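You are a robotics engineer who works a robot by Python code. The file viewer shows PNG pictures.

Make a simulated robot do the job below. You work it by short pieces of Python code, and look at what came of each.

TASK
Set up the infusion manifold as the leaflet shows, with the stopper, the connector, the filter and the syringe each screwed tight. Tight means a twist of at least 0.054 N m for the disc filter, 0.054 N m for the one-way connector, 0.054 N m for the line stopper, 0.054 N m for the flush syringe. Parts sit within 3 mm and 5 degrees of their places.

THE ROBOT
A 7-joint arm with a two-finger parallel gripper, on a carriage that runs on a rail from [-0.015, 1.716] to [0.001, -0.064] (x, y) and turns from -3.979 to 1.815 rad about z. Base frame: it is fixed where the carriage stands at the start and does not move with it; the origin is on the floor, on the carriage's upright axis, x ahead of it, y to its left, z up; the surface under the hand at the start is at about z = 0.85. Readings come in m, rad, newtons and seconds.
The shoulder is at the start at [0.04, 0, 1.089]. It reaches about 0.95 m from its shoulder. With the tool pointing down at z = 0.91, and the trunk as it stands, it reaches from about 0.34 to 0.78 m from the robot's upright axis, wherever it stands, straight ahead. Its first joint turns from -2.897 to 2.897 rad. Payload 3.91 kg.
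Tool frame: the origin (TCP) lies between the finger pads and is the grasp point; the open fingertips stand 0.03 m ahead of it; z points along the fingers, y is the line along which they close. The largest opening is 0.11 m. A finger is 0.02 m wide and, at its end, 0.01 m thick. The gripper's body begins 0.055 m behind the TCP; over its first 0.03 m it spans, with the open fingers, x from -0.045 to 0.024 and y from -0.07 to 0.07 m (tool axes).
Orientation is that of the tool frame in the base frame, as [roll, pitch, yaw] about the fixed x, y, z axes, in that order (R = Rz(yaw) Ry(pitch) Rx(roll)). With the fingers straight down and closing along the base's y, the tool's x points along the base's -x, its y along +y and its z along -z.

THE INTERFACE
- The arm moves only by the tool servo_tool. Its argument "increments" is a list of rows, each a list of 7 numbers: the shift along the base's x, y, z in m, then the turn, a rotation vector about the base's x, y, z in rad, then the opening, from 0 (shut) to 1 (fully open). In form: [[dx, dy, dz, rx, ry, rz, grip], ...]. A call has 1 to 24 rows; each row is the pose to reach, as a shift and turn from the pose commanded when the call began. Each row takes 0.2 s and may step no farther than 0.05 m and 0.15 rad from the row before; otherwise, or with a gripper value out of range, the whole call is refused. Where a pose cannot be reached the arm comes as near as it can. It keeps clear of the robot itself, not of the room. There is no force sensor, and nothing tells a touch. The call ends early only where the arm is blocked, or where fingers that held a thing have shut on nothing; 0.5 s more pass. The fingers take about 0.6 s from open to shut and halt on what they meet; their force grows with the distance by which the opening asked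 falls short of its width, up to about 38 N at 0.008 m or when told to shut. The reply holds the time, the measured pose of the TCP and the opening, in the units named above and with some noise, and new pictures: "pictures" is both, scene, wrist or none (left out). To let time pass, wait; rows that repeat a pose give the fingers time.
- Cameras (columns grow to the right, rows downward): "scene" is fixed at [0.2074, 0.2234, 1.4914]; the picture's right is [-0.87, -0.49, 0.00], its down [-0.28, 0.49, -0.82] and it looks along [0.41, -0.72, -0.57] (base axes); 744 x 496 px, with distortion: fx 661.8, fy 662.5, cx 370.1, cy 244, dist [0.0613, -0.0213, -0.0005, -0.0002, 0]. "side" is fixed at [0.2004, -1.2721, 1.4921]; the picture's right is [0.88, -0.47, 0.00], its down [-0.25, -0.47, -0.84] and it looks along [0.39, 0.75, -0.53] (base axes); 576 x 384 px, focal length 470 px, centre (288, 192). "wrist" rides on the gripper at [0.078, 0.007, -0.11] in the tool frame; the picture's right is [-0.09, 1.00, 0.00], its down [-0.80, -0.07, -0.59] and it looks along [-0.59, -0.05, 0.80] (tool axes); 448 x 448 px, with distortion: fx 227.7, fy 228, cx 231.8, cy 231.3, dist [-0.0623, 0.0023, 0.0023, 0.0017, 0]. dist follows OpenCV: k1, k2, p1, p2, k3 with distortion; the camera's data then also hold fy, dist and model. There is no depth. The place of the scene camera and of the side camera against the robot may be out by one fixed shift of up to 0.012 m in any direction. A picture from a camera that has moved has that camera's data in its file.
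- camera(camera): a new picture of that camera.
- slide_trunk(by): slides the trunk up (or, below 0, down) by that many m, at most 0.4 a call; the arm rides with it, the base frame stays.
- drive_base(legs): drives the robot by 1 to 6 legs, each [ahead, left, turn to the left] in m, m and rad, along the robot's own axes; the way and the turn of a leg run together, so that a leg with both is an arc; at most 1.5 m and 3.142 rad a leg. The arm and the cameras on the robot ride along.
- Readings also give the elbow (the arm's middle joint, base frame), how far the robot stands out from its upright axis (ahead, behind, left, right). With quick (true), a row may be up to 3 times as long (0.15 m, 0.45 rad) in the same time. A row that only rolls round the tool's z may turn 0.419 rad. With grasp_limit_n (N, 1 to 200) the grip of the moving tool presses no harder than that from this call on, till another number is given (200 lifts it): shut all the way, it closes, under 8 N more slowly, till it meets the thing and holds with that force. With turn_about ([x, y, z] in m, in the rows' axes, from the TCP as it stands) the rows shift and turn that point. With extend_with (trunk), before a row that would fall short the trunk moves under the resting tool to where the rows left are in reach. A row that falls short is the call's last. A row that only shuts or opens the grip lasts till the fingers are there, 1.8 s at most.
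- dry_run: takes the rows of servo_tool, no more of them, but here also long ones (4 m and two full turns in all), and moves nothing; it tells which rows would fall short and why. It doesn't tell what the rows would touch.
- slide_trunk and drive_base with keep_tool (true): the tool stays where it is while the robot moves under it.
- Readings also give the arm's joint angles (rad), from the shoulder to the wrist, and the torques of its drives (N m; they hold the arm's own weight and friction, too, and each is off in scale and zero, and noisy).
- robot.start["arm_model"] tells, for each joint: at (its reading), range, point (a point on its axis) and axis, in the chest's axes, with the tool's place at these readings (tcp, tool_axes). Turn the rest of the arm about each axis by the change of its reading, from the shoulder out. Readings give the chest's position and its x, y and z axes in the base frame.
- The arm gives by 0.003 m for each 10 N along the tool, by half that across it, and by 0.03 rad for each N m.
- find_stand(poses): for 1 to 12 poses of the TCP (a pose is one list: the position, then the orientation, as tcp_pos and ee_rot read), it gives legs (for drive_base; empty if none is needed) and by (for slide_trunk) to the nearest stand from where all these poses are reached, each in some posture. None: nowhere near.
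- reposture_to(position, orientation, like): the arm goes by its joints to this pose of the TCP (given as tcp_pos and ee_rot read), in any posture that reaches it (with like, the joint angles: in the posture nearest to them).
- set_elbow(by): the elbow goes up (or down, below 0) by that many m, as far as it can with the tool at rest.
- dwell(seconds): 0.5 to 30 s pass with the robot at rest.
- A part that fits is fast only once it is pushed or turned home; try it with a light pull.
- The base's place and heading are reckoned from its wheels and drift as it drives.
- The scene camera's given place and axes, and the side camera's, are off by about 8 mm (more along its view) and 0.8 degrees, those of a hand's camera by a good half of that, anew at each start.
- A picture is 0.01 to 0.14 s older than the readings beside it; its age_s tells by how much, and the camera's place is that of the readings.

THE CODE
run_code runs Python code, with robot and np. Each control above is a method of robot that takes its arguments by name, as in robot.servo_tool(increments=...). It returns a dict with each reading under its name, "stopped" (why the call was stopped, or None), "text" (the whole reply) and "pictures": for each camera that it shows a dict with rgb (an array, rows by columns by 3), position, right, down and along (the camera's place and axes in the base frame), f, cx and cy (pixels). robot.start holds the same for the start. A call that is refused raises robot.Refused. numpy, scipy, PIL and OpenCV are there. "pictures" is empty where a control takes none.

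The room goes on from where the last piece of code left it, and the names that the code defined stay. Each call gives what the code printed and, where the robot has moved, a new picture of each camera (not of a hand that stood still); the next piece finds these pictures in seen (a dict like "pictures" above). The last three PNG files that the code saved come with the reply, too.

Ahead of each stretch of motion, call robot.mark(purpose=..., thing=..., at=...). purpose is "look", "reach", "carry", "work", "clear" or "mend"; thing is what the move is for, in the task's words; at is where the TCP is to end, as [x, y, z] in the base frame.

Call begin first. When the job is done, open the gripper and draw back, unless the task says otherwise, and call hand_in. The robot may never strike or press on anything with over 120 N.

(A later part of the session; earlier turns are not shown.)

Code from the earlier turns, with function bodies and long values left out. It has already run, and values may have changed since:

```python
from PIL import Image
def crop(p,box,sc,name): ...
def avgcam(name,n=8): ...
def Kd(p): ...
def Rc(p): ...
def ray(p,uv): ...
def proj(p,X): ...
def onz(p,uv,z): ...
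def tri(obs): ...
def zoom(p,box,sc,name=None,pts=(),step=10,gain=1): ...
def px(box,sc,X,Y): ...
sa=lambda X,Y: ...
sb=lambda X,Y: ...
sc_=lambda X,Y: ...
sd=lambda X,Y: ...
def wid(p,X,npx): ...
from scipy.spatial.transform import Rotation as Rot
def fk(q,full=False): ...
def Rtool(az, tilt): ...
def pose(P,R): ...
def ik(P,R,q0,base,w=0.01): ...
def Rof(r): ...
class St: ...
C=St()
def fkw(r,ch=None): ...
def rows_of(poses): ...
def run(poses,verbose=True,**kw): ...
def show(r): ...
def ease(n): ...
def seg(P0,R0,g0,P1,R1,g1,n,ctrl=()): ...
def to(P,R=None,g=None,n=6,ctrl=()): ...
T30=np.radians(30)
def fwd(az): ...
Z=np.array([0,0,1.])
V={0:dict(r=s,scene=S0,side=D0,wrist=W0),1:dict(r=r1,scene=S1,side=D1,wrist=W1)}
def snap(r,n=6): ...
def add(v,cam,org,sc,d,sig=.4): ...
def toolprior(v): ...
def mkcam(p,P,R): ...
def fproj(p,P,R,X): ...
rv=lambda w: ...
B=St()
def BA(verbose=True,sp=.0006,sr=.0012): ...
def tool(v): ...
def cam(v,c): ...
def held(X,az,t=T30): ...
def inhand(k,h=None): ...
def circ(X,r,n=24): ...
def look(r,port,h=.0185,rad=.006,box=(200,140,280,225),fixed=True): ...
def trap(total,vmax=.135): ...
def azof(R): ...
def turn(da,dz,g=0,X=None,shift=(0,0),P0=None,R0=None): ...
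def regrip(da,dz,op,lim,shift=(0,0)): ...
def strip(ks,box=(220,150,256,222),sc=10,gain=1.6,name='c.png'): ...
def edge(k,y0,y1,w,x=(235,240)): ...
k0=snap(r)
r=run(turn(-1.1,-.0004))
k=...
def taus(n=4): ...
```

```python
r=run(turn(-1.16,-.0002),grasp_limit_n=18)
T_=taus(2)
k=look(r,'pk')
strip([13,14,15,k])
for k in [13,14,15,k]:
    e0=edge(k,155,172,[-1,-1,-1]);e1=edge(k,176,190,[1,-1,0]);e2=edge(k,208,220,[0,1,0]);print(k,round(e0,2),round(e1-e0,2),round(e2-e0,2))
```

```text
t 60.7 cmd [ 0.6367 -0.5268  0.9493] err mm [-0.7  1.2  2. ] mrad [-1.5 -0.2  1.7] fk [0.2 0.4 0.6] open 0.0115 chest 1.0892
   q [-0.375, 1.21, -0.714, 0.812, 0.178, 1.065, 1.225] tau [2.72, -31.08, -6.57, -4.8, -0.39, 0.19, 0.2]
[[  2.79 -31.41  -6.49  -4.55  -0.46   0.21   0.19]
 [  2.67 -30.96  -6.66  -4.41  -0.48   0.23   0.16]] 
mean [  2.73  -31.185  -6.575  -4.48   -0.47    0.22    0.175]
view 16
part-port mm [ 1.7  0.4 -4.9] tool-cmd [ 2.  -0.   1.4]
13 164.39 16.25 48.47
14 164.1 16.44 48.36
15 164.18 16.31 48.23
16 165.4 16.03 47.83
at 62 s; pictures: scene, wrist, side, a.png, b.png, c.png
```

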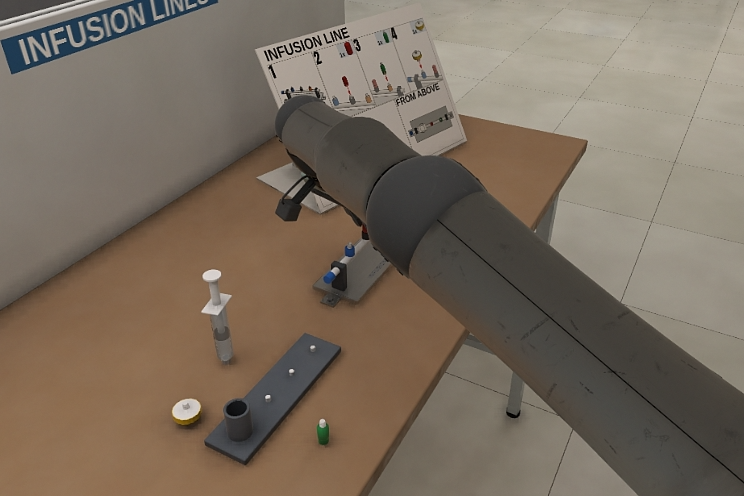

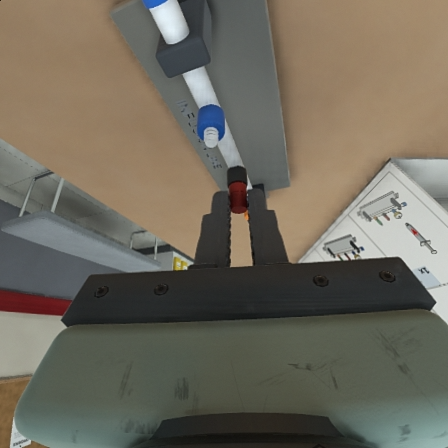

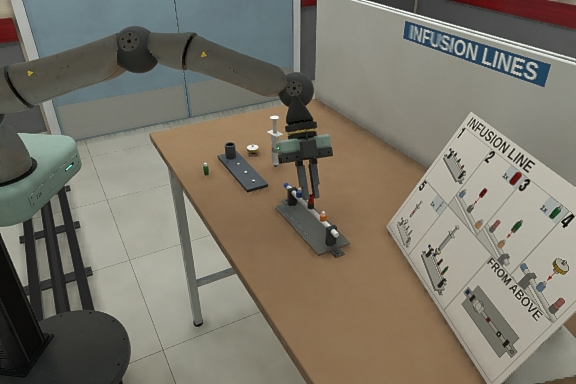

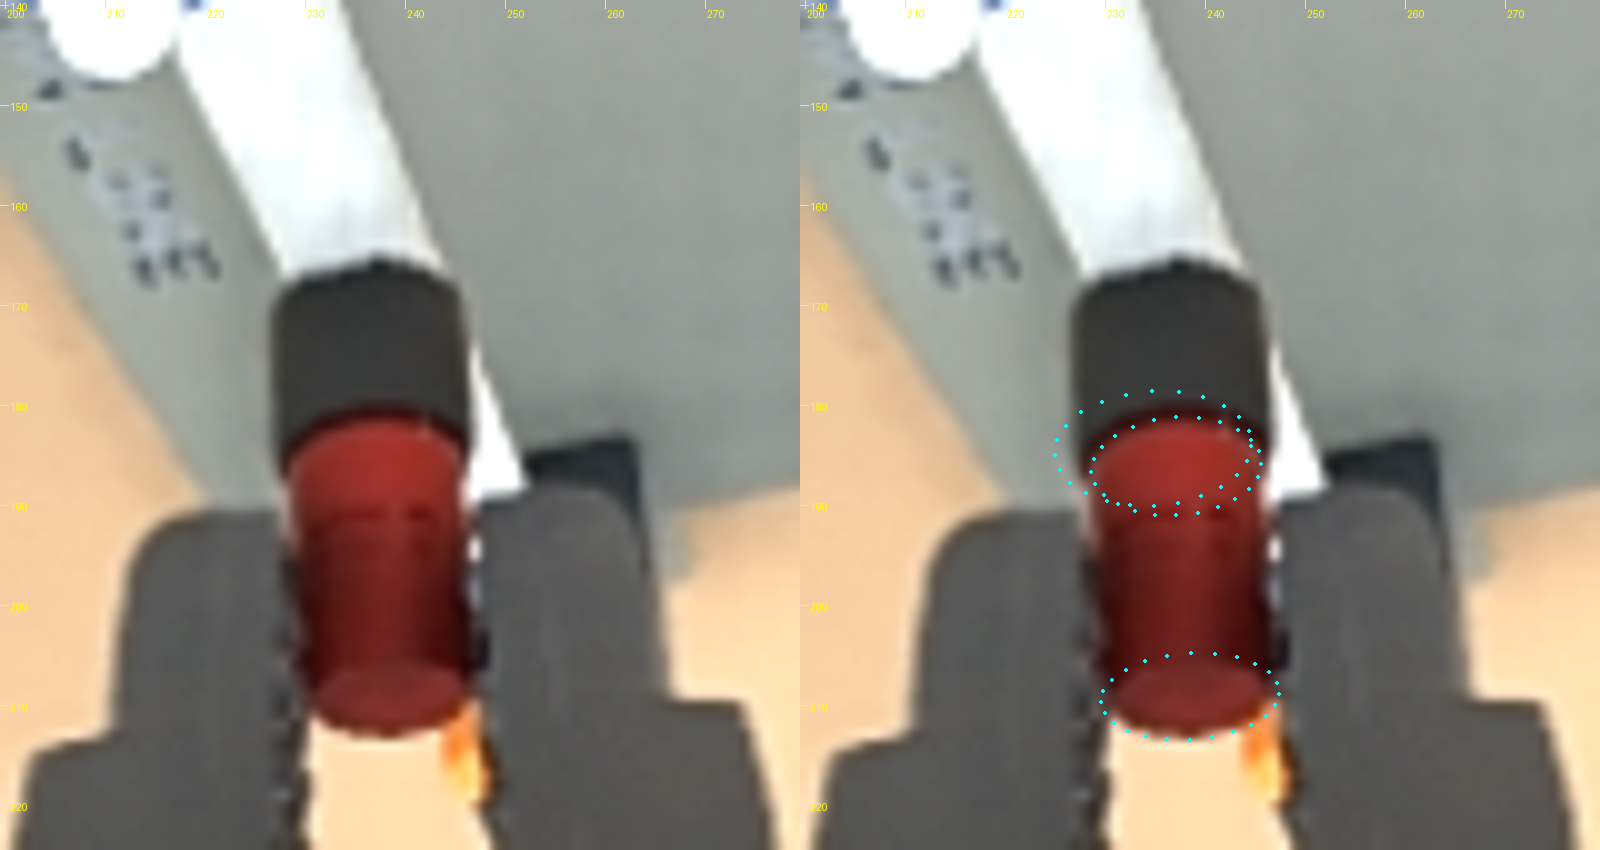

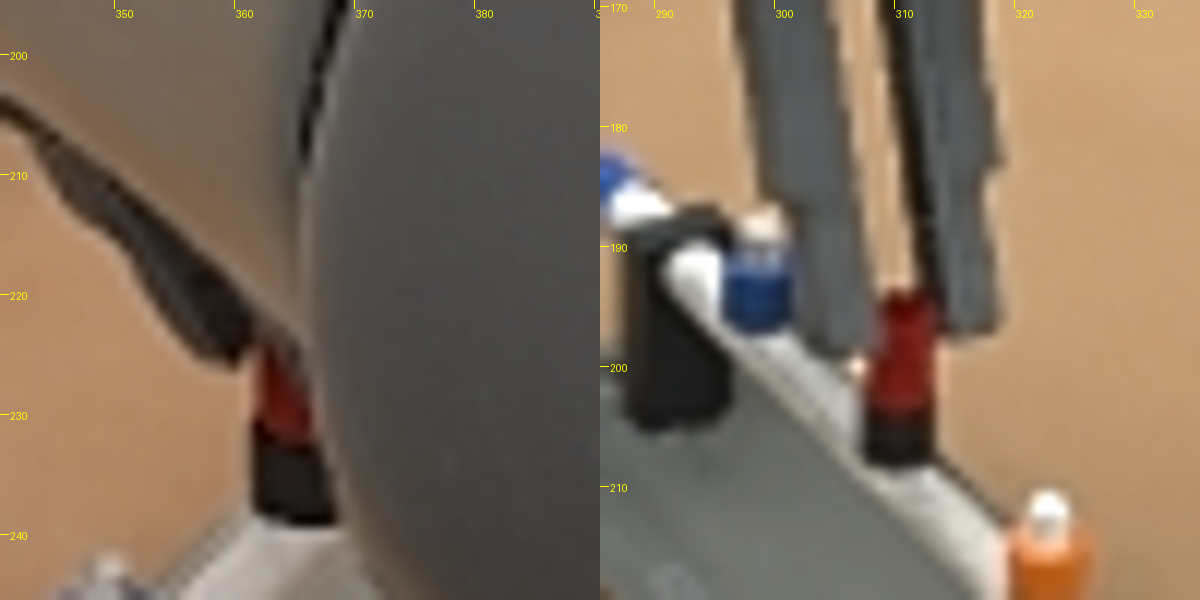

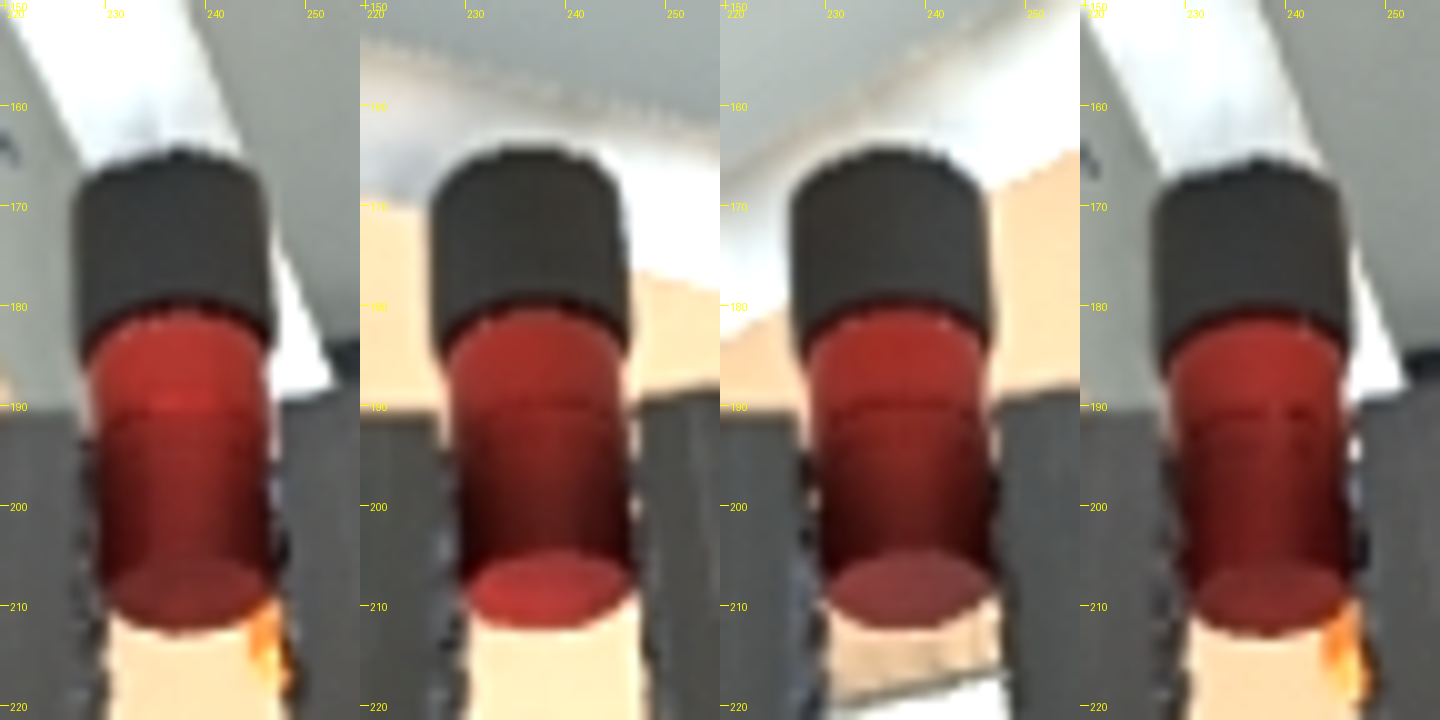

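```python
r=run(to(C.P+Z*.005,None,0,n=3))
k=look(r,'pk')
strip([13,15,16,k])
for k in [16,k]:
    e0=edge(k,152,172,[-1,-1,-1]);e1=edge(k,174,190,[1,-1,0]);e2=edge(k,206,220,[0,1,0]);print(k,round(e0,2),round(e1-e0,2),round(e2-e0,2))
```

```text
t 62.3 cmd [ 0.6367 -0.5268  0.9543] err mm [-0.6  0.9 -2.8] mrad [5.1 2.1 0.6] fk [ 0.4  0.2 -3.1] open 0.0115 chest 1.089
   q [-0.37, 1.211, -0.712, 0.801, 0.18, 1.077, 1.223] tau [3.72, -39.51, -8.59, -6.54, -1.27, -0.29, 0.11]
view 17
part-port mm [ 1.4 -0.2 -5. ] tool-cmd [ 1.8 -0.8 -3.6]
16 165.4 16.03 47.83
17 165.37 16.09 47.87
at 62 s; pictures: scene, wrist, side, a.png, b.png, c.png
```

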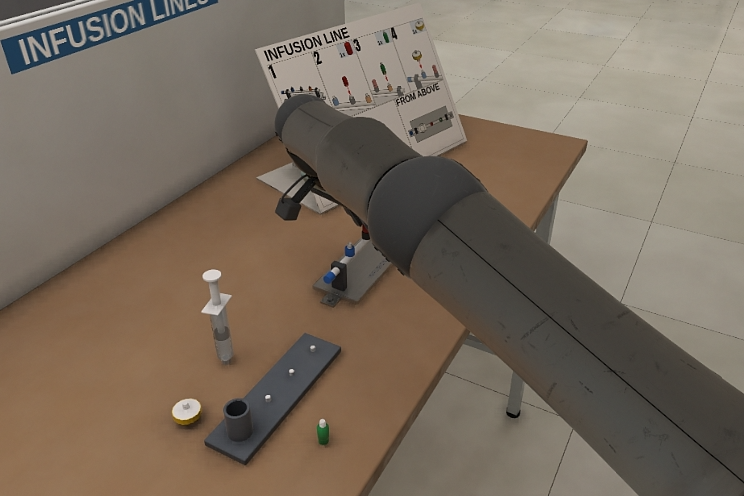

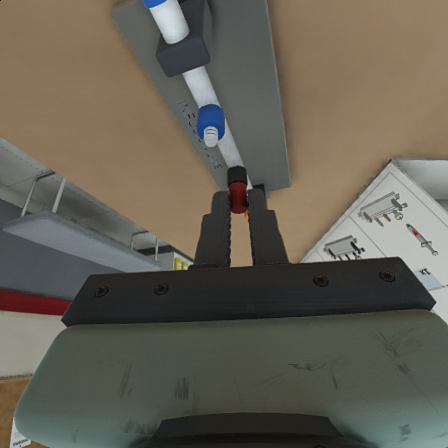

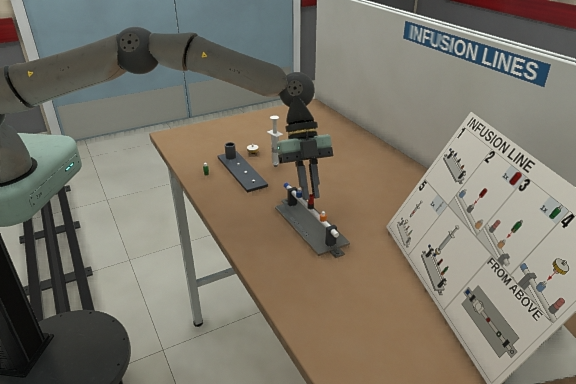

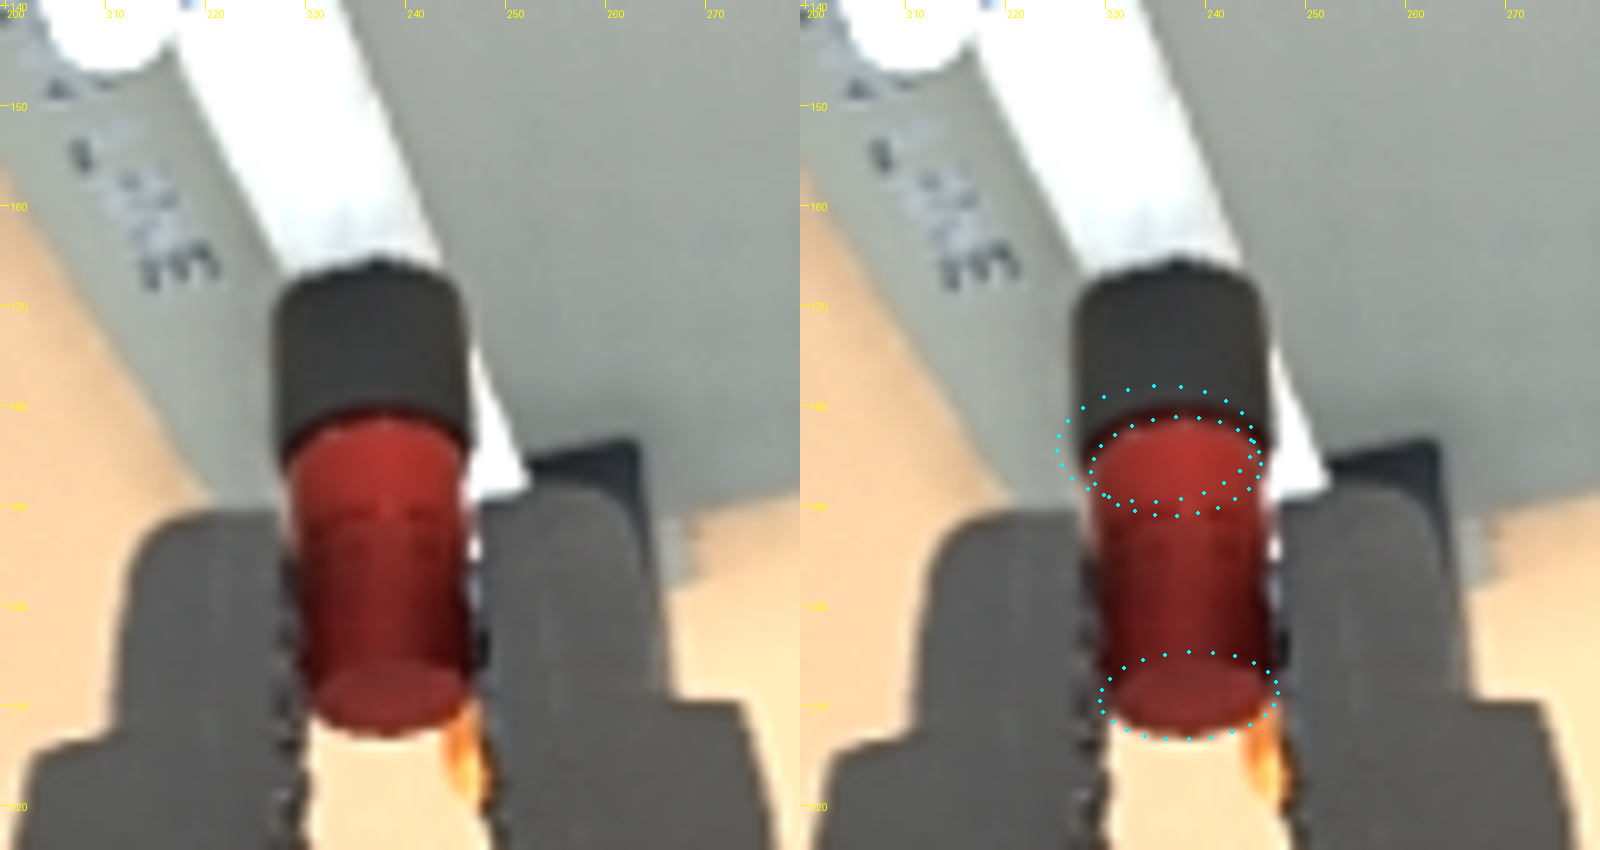

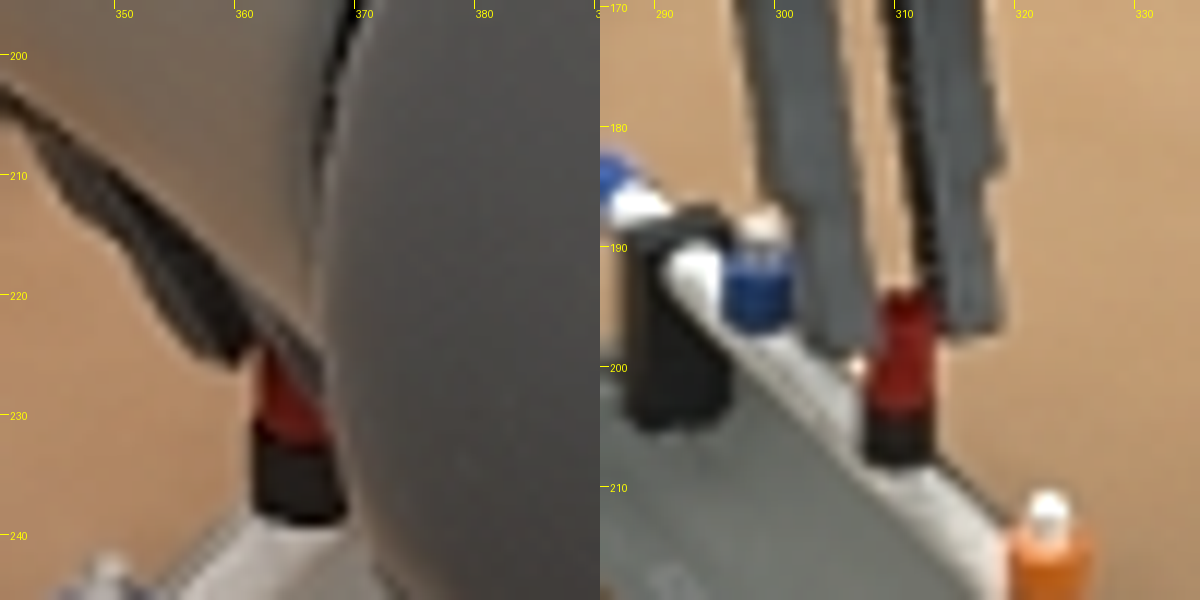

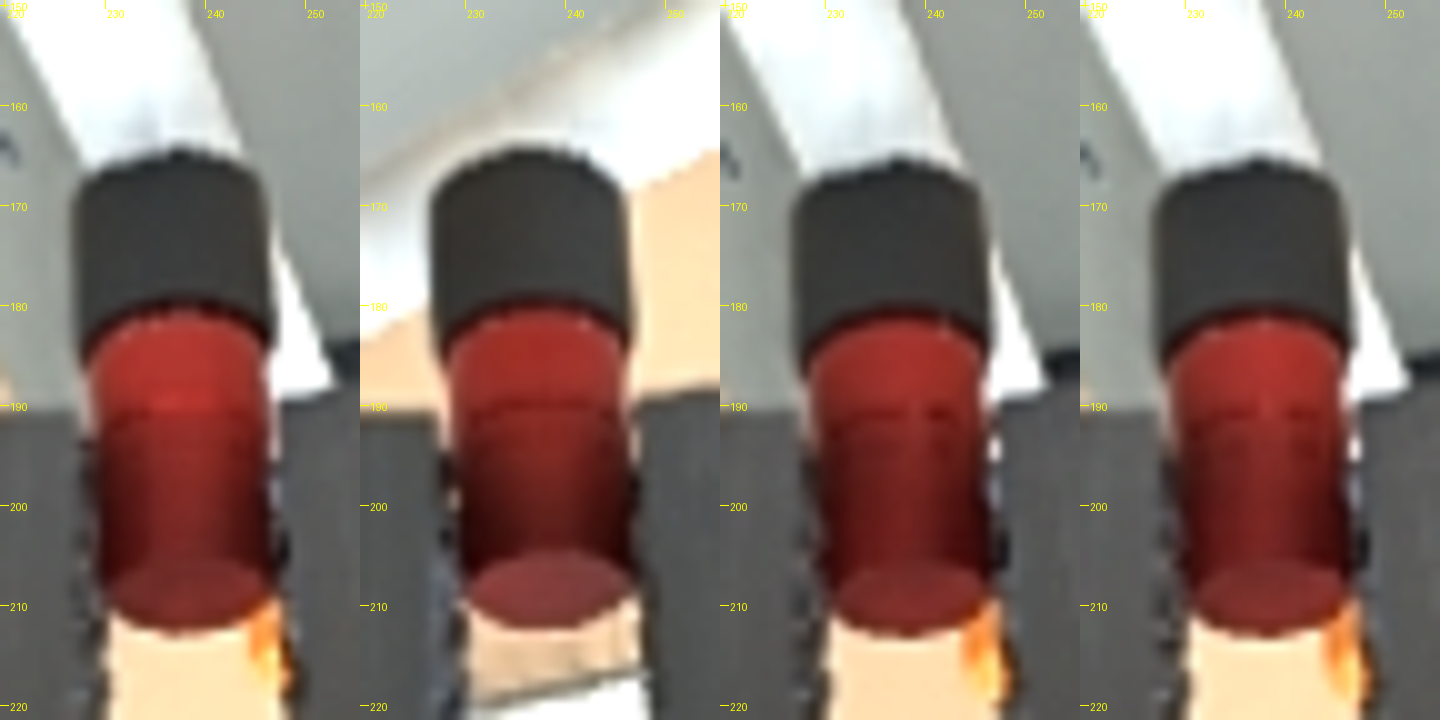

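```python
for F in [7,4]:
    r=run([(C.P,C.R,0)],grasp_limit_n=F)
    k=snap(r)
    e0=edge(k,152,172,[-1,-1,-1]);e1=edge(k,174,190,[1,-1,0]);e2=edge(k,204,220,[0,1,0]);print(F,k,round(e0,2),round(e1-e0,2),round(e2-e0,2))
    if e0<164.9: break
```

```text
t 62.6 cmd [ 0.6367 -0.5268  0.9543] err mm [-0.7  0.8 -2.8] mrad [4.3 3.2 0.1] fk [ 0.7  0.9 -3.5] open 0.0115 chest 1.0891
   q [-0.37, 1.211, -0.71, 0.801, 0.18, 1.077, 1.222] tau [3.78, -38.92, -8.59, -6.76, -1.26, -0.23, 0.13]
view 18
7 18 165.37 16.08 47.79
t 62.9 cmd [ 0.6367 -0.5268  0.9543] err mm [-0.7  0.8 -2.8] mrad [4.3 3.2 0.1] fk [ 0.6  1.4 -3.7] open 0.0115 chest 1.0891
   q [-0.37, 1.211, -0.71, 0.801, 0.182, 1.079, 1.222] tau [3.9, -38.44, -8.63, -6.86, -1.28, -0.23, 0.15]
view 19
4 19 165.38 16.07 47.78
at 63 s; pictures: scene, wrist, side
```

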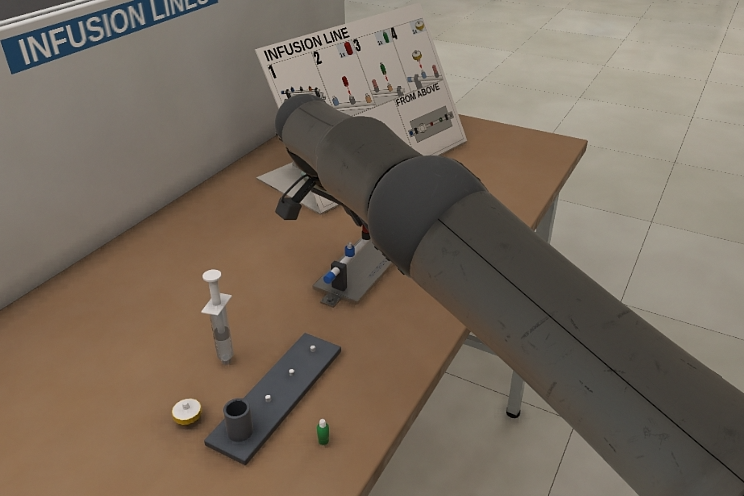

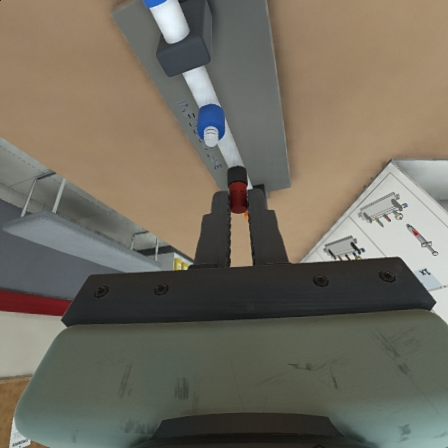

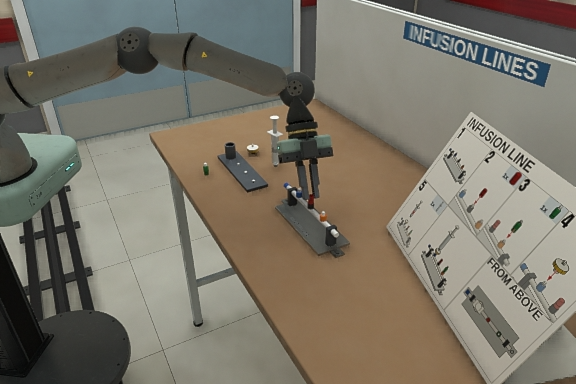

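```python
def edge2(k,y0,y1,w,xs):
    out=[]
    for x in xs:
        a=V[k]['wrist']['rgbf'][y0:y1,x]@np.array(w,float);d=np.diff(a);i=np.argmax(np.convolve(d,[1,2,1],'same'));j=np.arange(max(i-2,0),min(i+3,len(d)));ww=np.clip(d[j],0,None)**1.5
        out.append(y0+.5+(j*ww).sum()/ww.sum())
    return np.mean(out)
for k in range(6,20):
    e0=edge2(k,155,172,[-1,-1,-1],range(230,244));e1=edge2(k,176,190,[1,-1,0],range(231,244));e2=edge2(k,208,220,[0,1,0],range(233,243))
    print(k,round(e0,2),round(e1-e0,2),round(e2-e0,2),round(e2-e1,2))
for k in [7,9,11,13,16,17,19]:
    a=V[k]['side']['rgbf'][189:210,309:313];rd=(a[...,0]-a[...,1]).mean(1);g=a[...,1].mean(1)
    print(k,(g[:8]/g[0]).round(2),rd[11:18].round(0))
strip([11,13,14,15,16,17],box=(224,174,252,218),sc=9,gain=2.5)
```

```text
6 159.98 21.78 53.17 31.39
7 161.33 20.34 51.74 31.4
8 163.53 20.73 52.0 31.27
9 164.73 19.31 50.63 31.33
10 162.59 19.24 50.76 31.52
11 163.8 17.75 49.4 31.65
12 163.7 17.83 49.16 31.34
13 165.0 16.25 47.67 31.42
14 164.68 16.33 47.7 31.38
15 164.82 16.02 47.49 31.46
16 166.0 15.79 47.04 31.25
17 165.93 15.88 47.1 31.22
18 165.93 15.85 47.02 31.17
19 165.94 15.87 47.03 31.15
7 [1.   1.05 1.11 1.01 0.34 0.23 0.32 0.3 ] [52. 43. 26. 10.  3.  1.  2.]
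9 [1.   0.99 1.07 1.2  0.52 0.17 0.27 0.34] [54. 50. 36. 18.  6.  2.  2.]
11 [1.   1.02 1.03 1.13 0.99 0.25 0.1  0.33] [56. 57. 51. 36. 18.  7.  3.]
13 [1.   0.99 1.05 1.12 1.21 0.47 0.2  0.26] [54. 57. 55. 44. 25. 10.  4.]
16 [1.   0.99 1.04 1.11 1.15 0.56 0.2  0.23] [56. 58. 57. 47. 28. 12.  4.]
17 [1.   0.99 1.05 1.13 1.19 0.54 0.21 0.23] [56. 59. 57. 47. 29. 12.  4.]
19 [1.   0.99 1.04 1.12 1.17 0.54 0.2  0.23] [55. 58. 56. 47. 28. 12.  4.]
at 63 s; pictures: c.png
```

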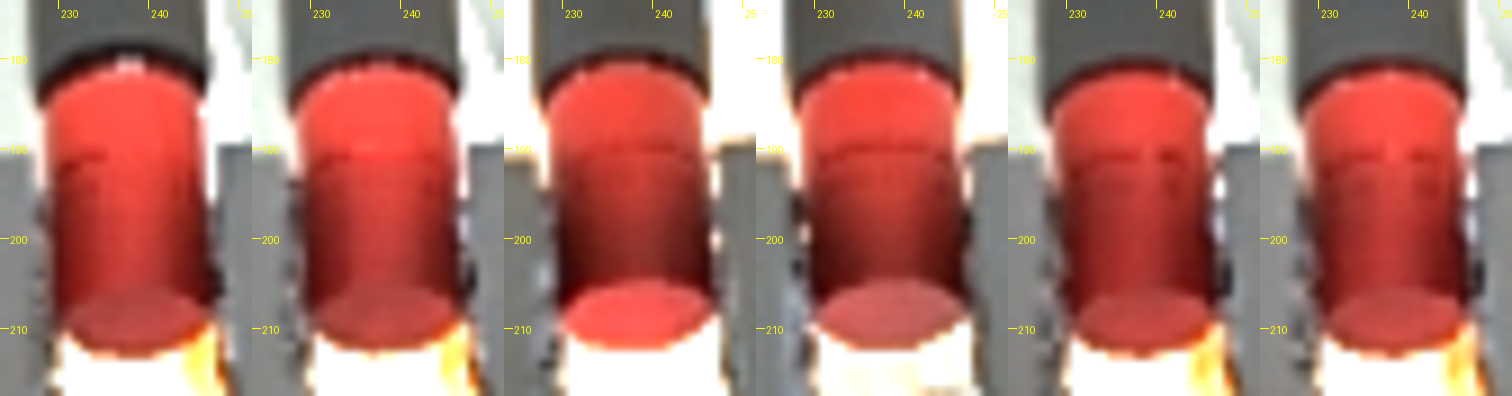

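```python
r=run(to(C.P+Z*.0035,None,0,n=2),grasp_limit_n=18)
k=snap(r)
def meas(k):
    e0=edge2(k,152,172,[-1,-1,-1],range(230,244));e1=edge2(k,173,190,[1,-1,0],range(231,244));e2=edge2(k,204,220,[0,1,0],range(233,243))
    print(k,round(e0,2),round(e1-e0,2),round(e2-e0,2),round(e2-e1,2))
meas(k)
```

```text
t 63.5 cmd [ 0.6367 -0.5268  0.9578] err mm [-0.7  0.7 -6.3] mrad [ 9.8  4.7 -2.4] fk [ 0.1  0.9 -6.7] open 0.0115 chest 1.0894
   q [-0.368, 1.211, -0.709, 0.799, 0.182, 1.082, 1.22] tau [3.92, -43.8, -9.46, -7.98, -1.6, -0.25, 0.1]
view 20
20 165.94 15.83 46.97 31.14
at 64 s; pictures: scene, wrist, side
```

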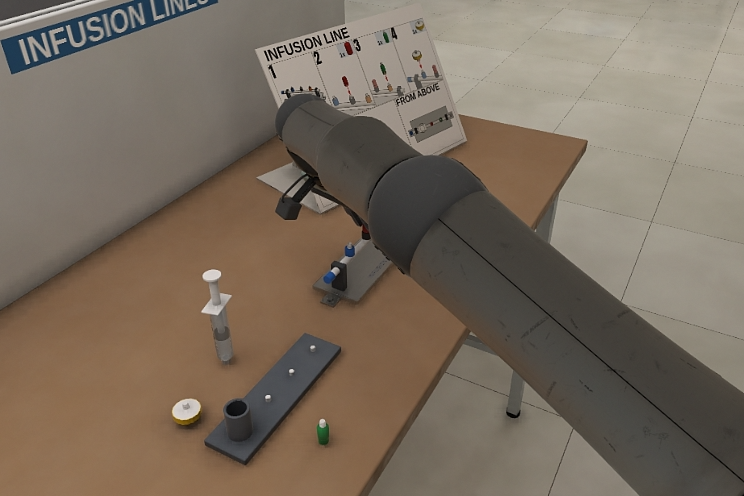

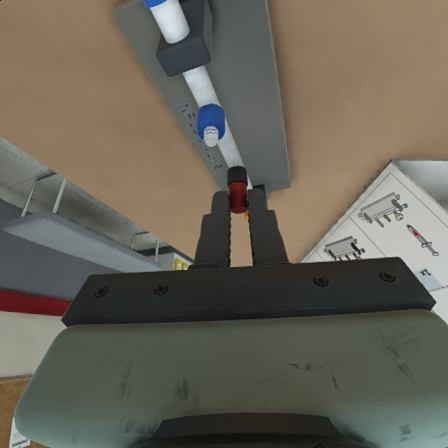

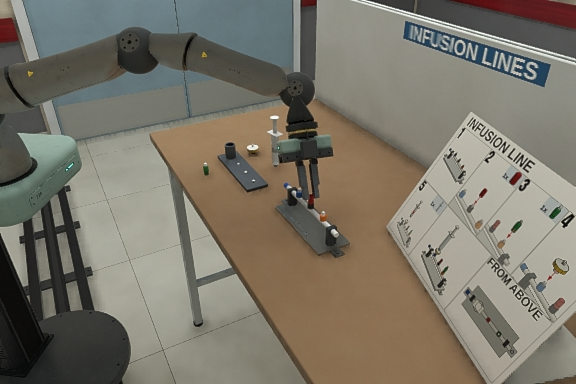

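```python
def boxpts(x,y,z,st=.008):
    g=[np.linspace(a,b,max(2,int((b-a)/st)+2)) for a,b in (x,y,z)];return np.array(np.meshgrid(*g)).reshape(3,-1).T
def handpts(op):
    f=np.r_[boxpts((-.01,.01),(op/2,op/2+.01),(.005,.03),.004),boxpts((-.011,.011),(op/2,op/2+.017),(-.055,.005),.004)]
    a=np.linspace(0,2*np.pi,24);w=np.array([[.052*np.cos(t),.052*np.sin(t),z] for t in a for z in np.linspace(-.26,-.11,12)])
    return {'fing':np.r_[f,f*[1,-1,1]],'body':boxpts((-.045,.026),(-.072,.072),(-.115,-.055)),'wrist':w,'cam':boxpts((.06,.118),(-.018,.028),(-.15,-.098))}
def clear(poses,obs):
    out={}
    for P,R,g in poses:
        for hn,h in handpts(max(g*.11,.012)).items():
            X=P+h@R.T
            for n,(c,rad) in obs.items():
                d=np.hypot(np.clip(np.hypot(X[:,0]-c[0],X[:,1]-c[1])-rad,0,None),np.clip(X[:,2]-c[2],0,None)).min()
                if n not in out or d<out[n][0]: out[n]=(round(float(d),4),hn)
    return out
OB={'syr':(B.pts['syr'],.023),'cup':(B.pts['cup'],.016),'filt':(B.pts['filt'],.018),'green':(B.pts['green'],.007),'stop':(B.pts['pk']+Z*.0125,.006),'pb':(B.pts['pb'],.007),'po':(B.pts['po'],.007)}
OFF=np.array([.0003,.0010,0.])
az=-0.25
Pg=np.array([B.pts['green'][0],B.pts['green'][1],.890])-fwd(az)*.009-OFF
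Ph=Pg+Z*.05-fwd(az)*.015
g0=.03/.11
pp=seg(C.P,C.R,g0,Ph,Rtool(az,T30),.034/.11,17,ctrl=[C.P+Z*.06,[.46,-.45,1.0]])
print(clear(pp,OB));print(robot.dry_run(increments=rows_of(pp))['text'])
assert clear(pp,OB)['syr'][0]>.04
robot.mark(purpose='clear',thing='line stopper',at=list(map(float,C.P)))
run([(C.P,C.R,g0)])
robot.mark(purpose='reach',thing='one-way connector',at=list(map(float,Pg)))
r=run(pp);k=snap(r)
c=cam(k,'wrist')
zoom(c,(120,130,330,280),6,'a.png',pts=[proj(c,B.pts[n]) for n in B.pts],gain=1.1)
```

```text
{'syr': (0.086, 'cam'), 'cup': (0.0697, 'fing'), 'filt': (0.1429, 'fing'), 'green': (0.0297, 'fing'), 'stop': (0.0087, 'fing'), 'pb': (0.0385, 'fing'), 'po': (0.0364, 'fing')}
every row is in reach
t 64.3 cmd [ 0.6367 -0.5268  0.9578] err mm [-0.6 -0.4 -0. ] mrad [ 3.4 -1.1 -1.4] fk [ 0.1 -0.9 -0.5] open 0.0297 chest 1.0896
   q [-0.368, 1.204, -0.712, 0.799, 0.178, 1.082, 1.22] tau [0.68, -33.33, -6.43, -6.0, -0.38, -0.21, 0.15]
t 68.0 cmd [ 0.4809 -0.202   0.94  ] err mm [-1.7  0.5 -1.8] mrad [-1.1 -2.2  4.1] fk [-1.9  0.7 -1.4] open 0.0326 chest 1.09
   q [-0.387, 0.377, -0.017, 2.344, -0.003, -0.103, 0.012] tau [1.5, -17.51, -2.3, -4.75, -0.03, -0.42, 0.15]
view 21
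at 68 s; pictures: scene, wrist, side, a.png
```

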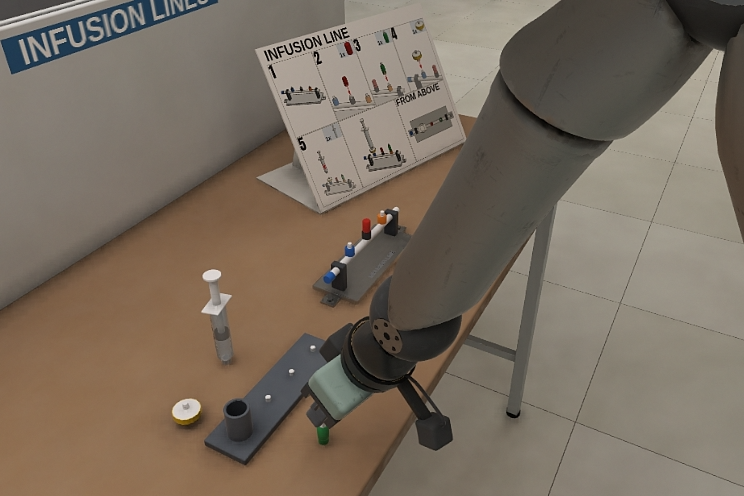

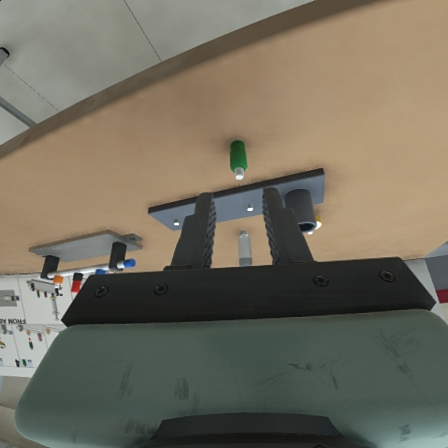

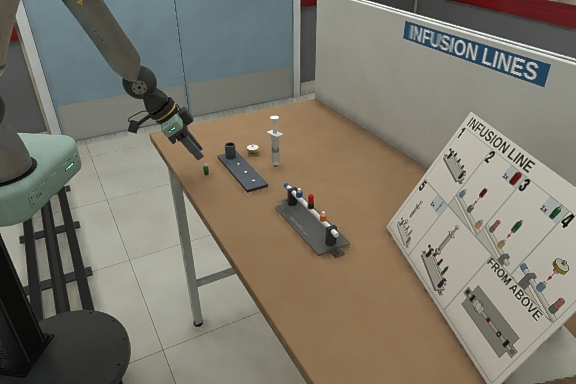

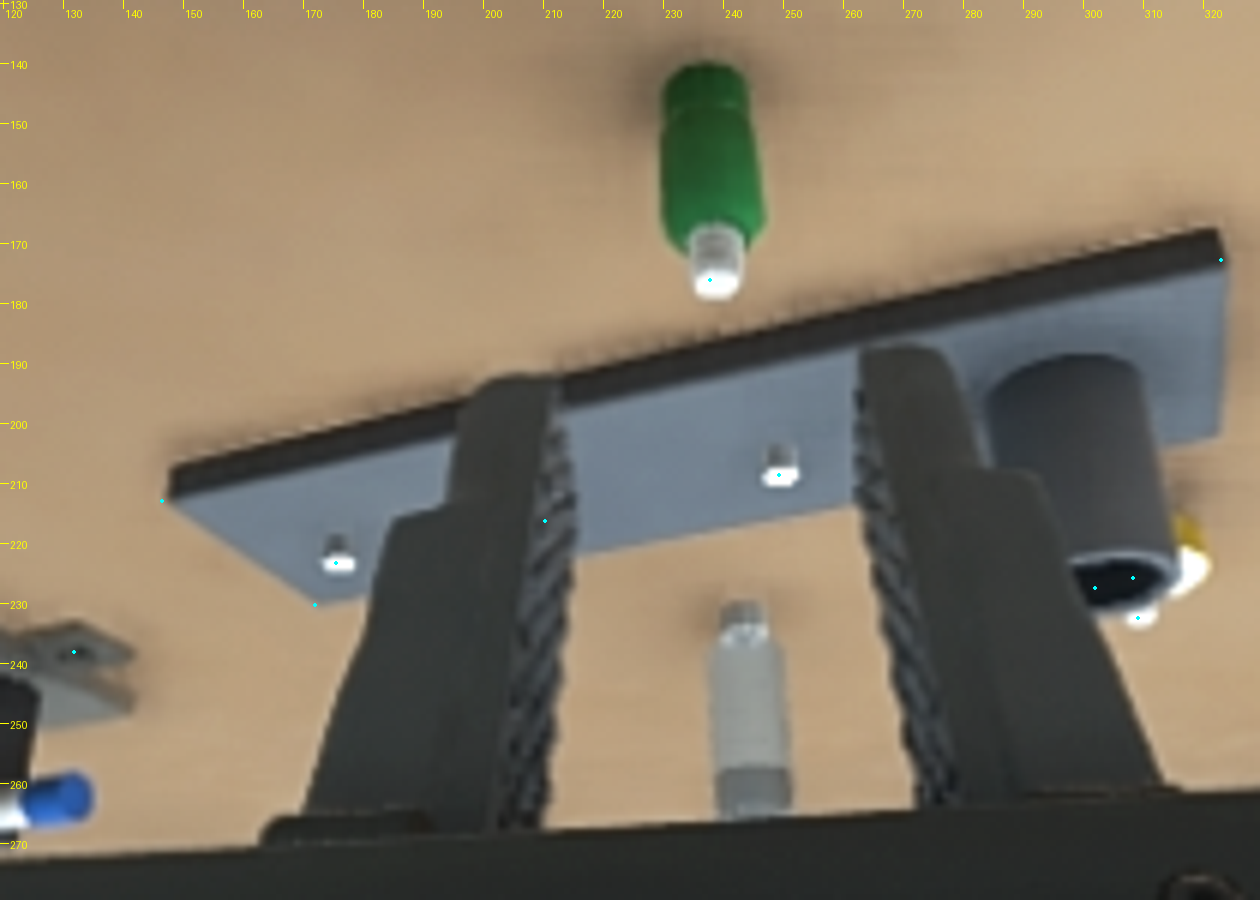

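```python
add(21,'wrist',(120,130),6,{'green':(716,284),'pin1':(339,563),'pin3':(780,475),'rackc1':(166,502),'rackc3':(1226,266),'filt':(1141,618),'scr':(74,654)})
BA(False,sp=.0008,sr=.002)
print(B.pts['green'],B.pts['po'],B.pts['pk'],tool(21)[0]-C.P)
G=B.pts['green']
Pg=np.array([G[0],G[1],.890])-fwd(az)*.009-(tool(21)[0]-C.P)*[.7,1,.5]
print(Pg)
r=run(to(Pg,None,0.028/0.11,n=5,ctrl=[Pg+Z*.025-fwd(az)*.003]))
k=snap(r);c=cam(k,'wrist')
zoom(c,(190,160,290,250),9,'b.png',pts=[proj(c,G),proj(c,G-Z*.0335)],gain=1.3)
a=c['rgbf'][195:205,222:254];w=np.clip(a[...,1]-a[...,0]-5,0,None).mean(0)>2;cx_=222+np.nonzero(w)[0].mean();print('centre',cx_)
if abs(cx_-237.6)<2.2:
    r=run([(C.P,C.R,0.0)],grasp_limit_n=12);k=snap(r);c=cam(k,'wrist')
    zoom(c,(190,160,290,250),9,'a.png',pts=[proj(c,G),proj(c,G-Z*.0335)],gain=1.3)
```

```text
[ 0.5046 -0.2066  0.8837] [ 0.6349 -0.5892  0.9198] [ 0.6348 -0.5377  0.9195] [-0.0008  0.0003 -0.0014]
[ 0.4965 -0.2047  0.8907]
t 69.3 cmd [ 0.4965 -0.2047  0.8907] err mm [-0.7  0.2 -0.1] mrad [-3.1  0.4  0.6] fk [-0.9 -0.9  0.3] open 0.0298 chest 1.09
   q [-0.386, 0.531, -0.016, 2.293, -0.002, -0.208, 0.014] tau [0.91, -19.83, -2.36, -4.19, 0.04, -0.52, 0.12]
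view 22
centre 239.0
t 70.8 cmd [ 0.4965 -0.2047  0.8907] err mm [-0.7  0.3  0.4] mrad [-3.1  0.4  0.6] fk [-1.2 -0.9  0.1] open 0.0133 chest 1.09
   q [-0.386, 0.531, -0.016, 2.293, -0.002, -0.206, 0.014] tau [1.16, -19.66, -2.36, -4.13, 0.01, -0.5, 0.12]
view 23
at 71 s; pictures: scene, wrist, side, b.png, a.png
```

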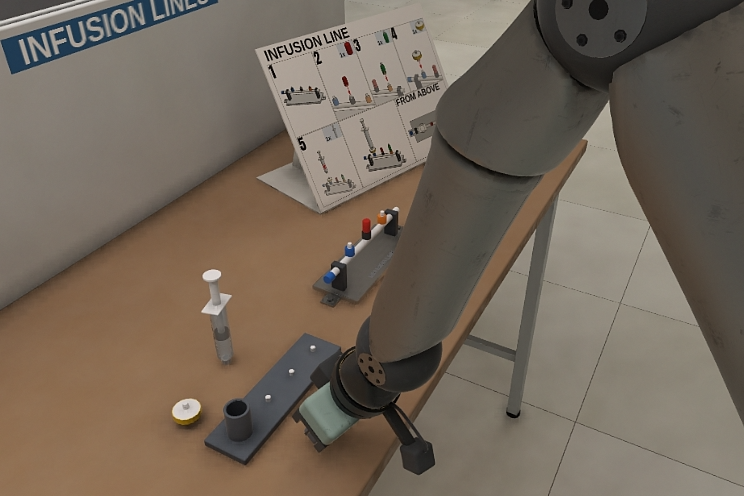

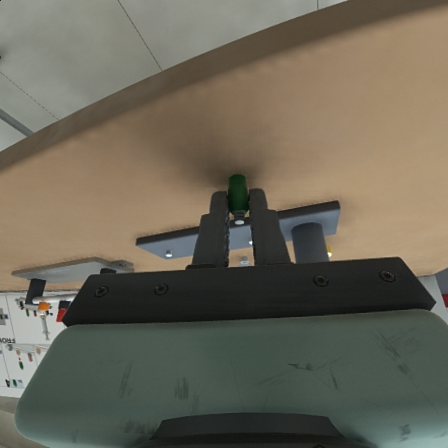

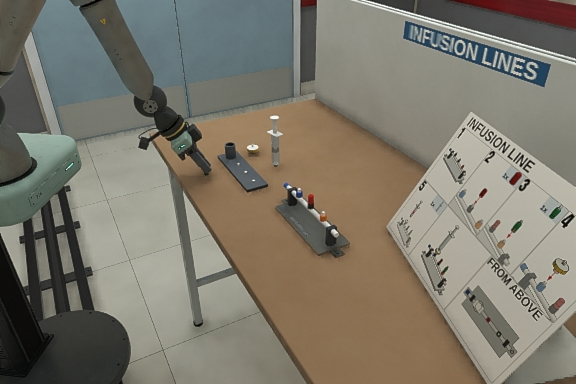

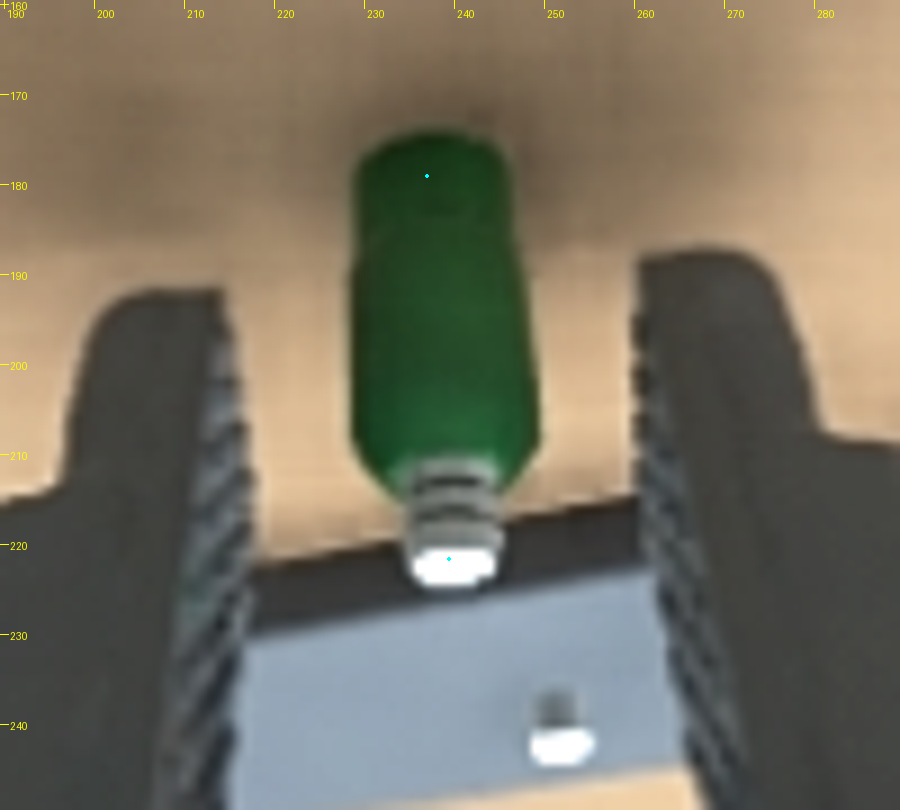

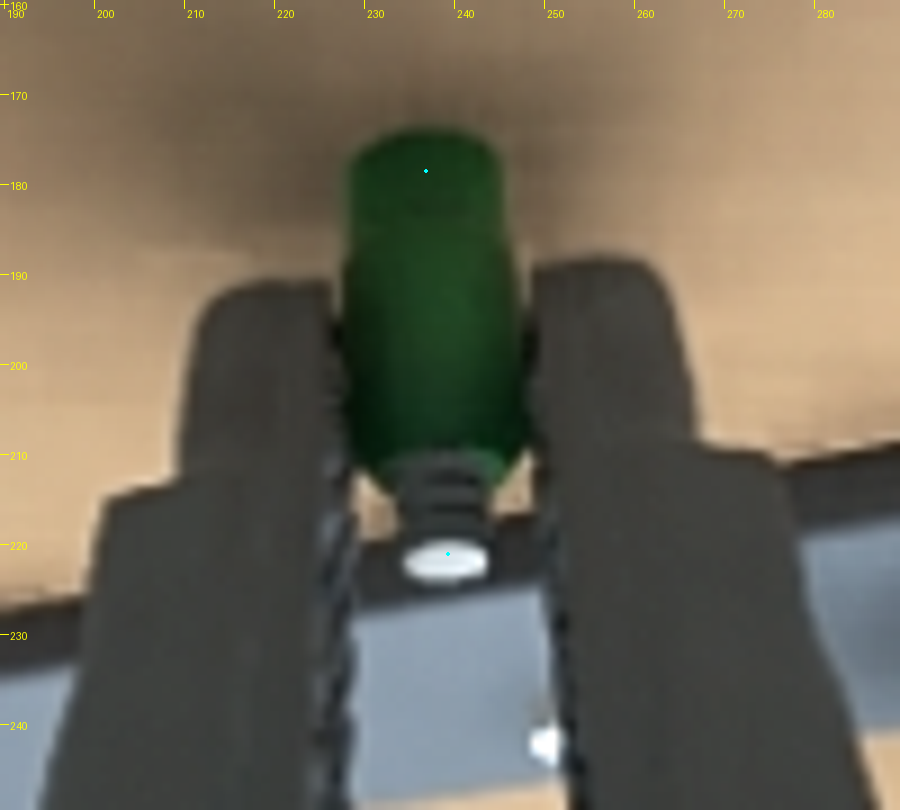

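```python
add(22,'wrist',(190,160),9,{'green':(454,567),'pin3':(561,747)})
BA(False,sp=.0008,sr=.002)
P_,R_=tool(22);hb=R_.T@(B.pts['green']-Z*.034-P_);print(hb,B.pts['green']);hb[1]=0
OFF=np.array([.0004,-.0002,0.])
azc=-.688;az=azc+1.06
P1,R1=held(B.pts['po']+Z*.009,az)
pp=to(P1,R1,0,n=17,ctrl=[C.P+Z*.11,P1+Z*.05-fwd(az)*.02])
test=[pp[4],pp[8],pp[-1]]+[(*held(B.pts['po']-Z*.004,a),0) for a in np.linspace(az,azc-1.06,10)]
print(robot.dry_run(increments=rows_of(test))['text']);OB.pop('green');print(clear(pp+test,OB))
robot.mark(purpose='carry',thing='one-way connector',at=list(map(float,P1-Z*.012)))
r=run(pp);k=snap(r)
c=cam(k,'wrist')
zoom(c,(200,130,370,240),7,'a.png',pts=[proj(c,B.pts[n]) for n in ['pb','pk','po']]+[proj(c,inhand(k)),proj(c,inhand(k)+Z*.034)],gain=1.)
def fixedpair(k,X,name='b.png',pts=(),up=30):
    im=Image.new('RGB',(1400,14*(up+20)))
    for i,cn in enumerate(['scene','side']):
        c=cam(k,cn);u=proj(c,X).round().astype(int)
        im.paste(zoom(c,(u[0]-25,u[1]-up,u[0]+25,u[1]+20),14,None,pts=[proj(c,p) for p in pts],gain=1.4),(700*i,0))
    im.save(name)
fixedpair(k,B.pts['po'],pts=[B.pts['po'],inhand(k)])
print(tool(k)[0]-C.P,inhand(k)-B.pts['po'])
```

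```text
[0.0128 0.0005 0.0398] [ 0.5047 -0.2065  0.8839]
every row is in reach
{'syr': (0.1206, 'fing'), 'cup': (0.0589, 'fing'), 'filt': (0.1276, 'fing'), 'stop': (0.023, 'fing'), 'pb': (0.0565, 'fing'), 'po': (0.006, 'fing')}
Traceback (most recent call last):
  File "code30", line 12, in <module>
    r=run(pp);k=snap(r)
  File "code8", line 12, in run
    r=robot.servo_tool(increments=rows_of(poses),**kw)
Refused: row 8 steps farther than a row can; nothing moved
at 71 s; pictures: scene, wrist, side
```

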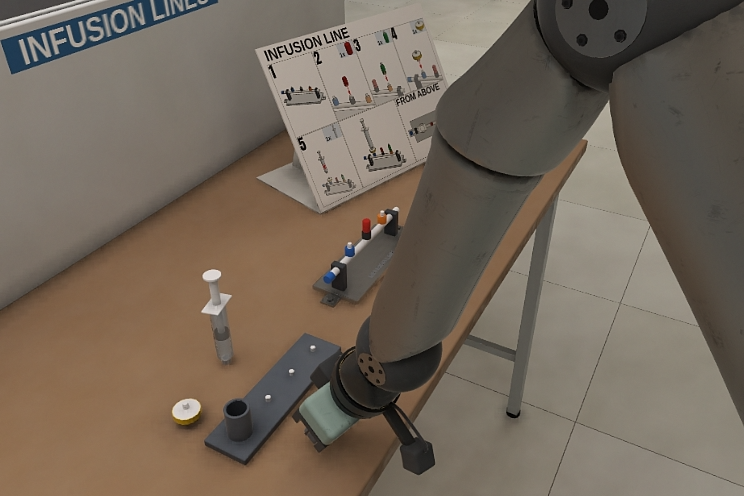

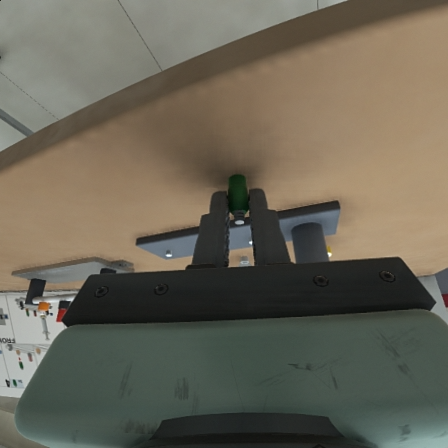

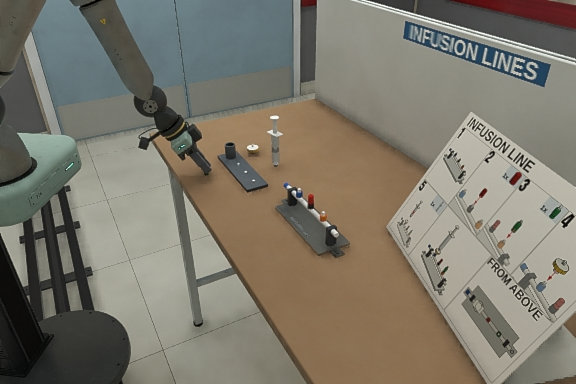

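```python
def okrows(pp):
    L=[(C.P,C.R,0)]+list(pp)
    return max(np.linalg.norm(b[0]-a[0]) for a,b in zip(L,L[1:]))<.049 and max(Rot.from_matrix(b[1]@a[1].T).magnitude() for a,b in zip(L,L[1:]))<.148
def auto(P,R=None,g=None,n=5,ctrl=()):
    while not okrows(to(P,R,g,n,ctrl)): n+=1
    return to(P,R,g,n,ctrl)
pp=auto(P1,R1,0,n=17,ctrl=[C.P+[0,-.03,.11],P1+Z*.05-fwd(az)*.045]);print(len(pp),clear(pp,OB))
def fixedpair(k,X,name='b.png',pts=(),up=30):
    im=Image.new('RGB',(1400,14*(up+20)))
    for i,cn in enumerate(['scene','side']):
        c=cam(k,cn);u=proj(c,X).round().astype(int)
        im.paste(zoom(c,(u[0]-25,u[1]-up,u[0]+25,u[1]+20),14,None,pts=[proj(c,p) for p in pts],gain=1.4),(700*i,0))
    im.save(name)
r=run(pp);k=snap(r)
c=cam(k,'wrist')
zoom(c,(200,130,370,240),7,'a.png',pts=[proj(c,B.pts[n]) for n in ['pb','pk','po']]+[proj(c,inhand(k)),proj(c,inhand(k)+Z*.034)],gain=1.)
fixedpair(k,B.pts['po'],pts=[B.pts['po'],inhand(k)])
print(tool(k)[0]-C.P,inhand(k)-B.pts['po'])
```

```text
20 {'syr': (0.1283, 'fing'), 'cup': (0.0591, 'fing'), 'filt': (0.1277, 'fing'), 'stop': (0.0304, 'fing'), 'pb': (0.0638, 'fing'), 'po': (0.019, 'fing')}
t 75.3 cmd [ 0.6262 -0.5922  0.9698] err mm [-0.3  1.3 -0.2] mrad [-0.1  1.7 -5.1] fk [0.1 0.8 0.4] open 0.0133 chest 1.09
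   q [0.408, 1.325, 0.878, 0.525, -0.386, 1.203, -1.1] tau [1.2, -34.8, 0.78, -5.5, 0.36, -0.3, 0.17]
view 24
[-0.0001  0.0013  0.0005] [-0.0005  0.0014  0.0095]
at 75 s; pictures: scene, wrist, side, a.png, b.png
```

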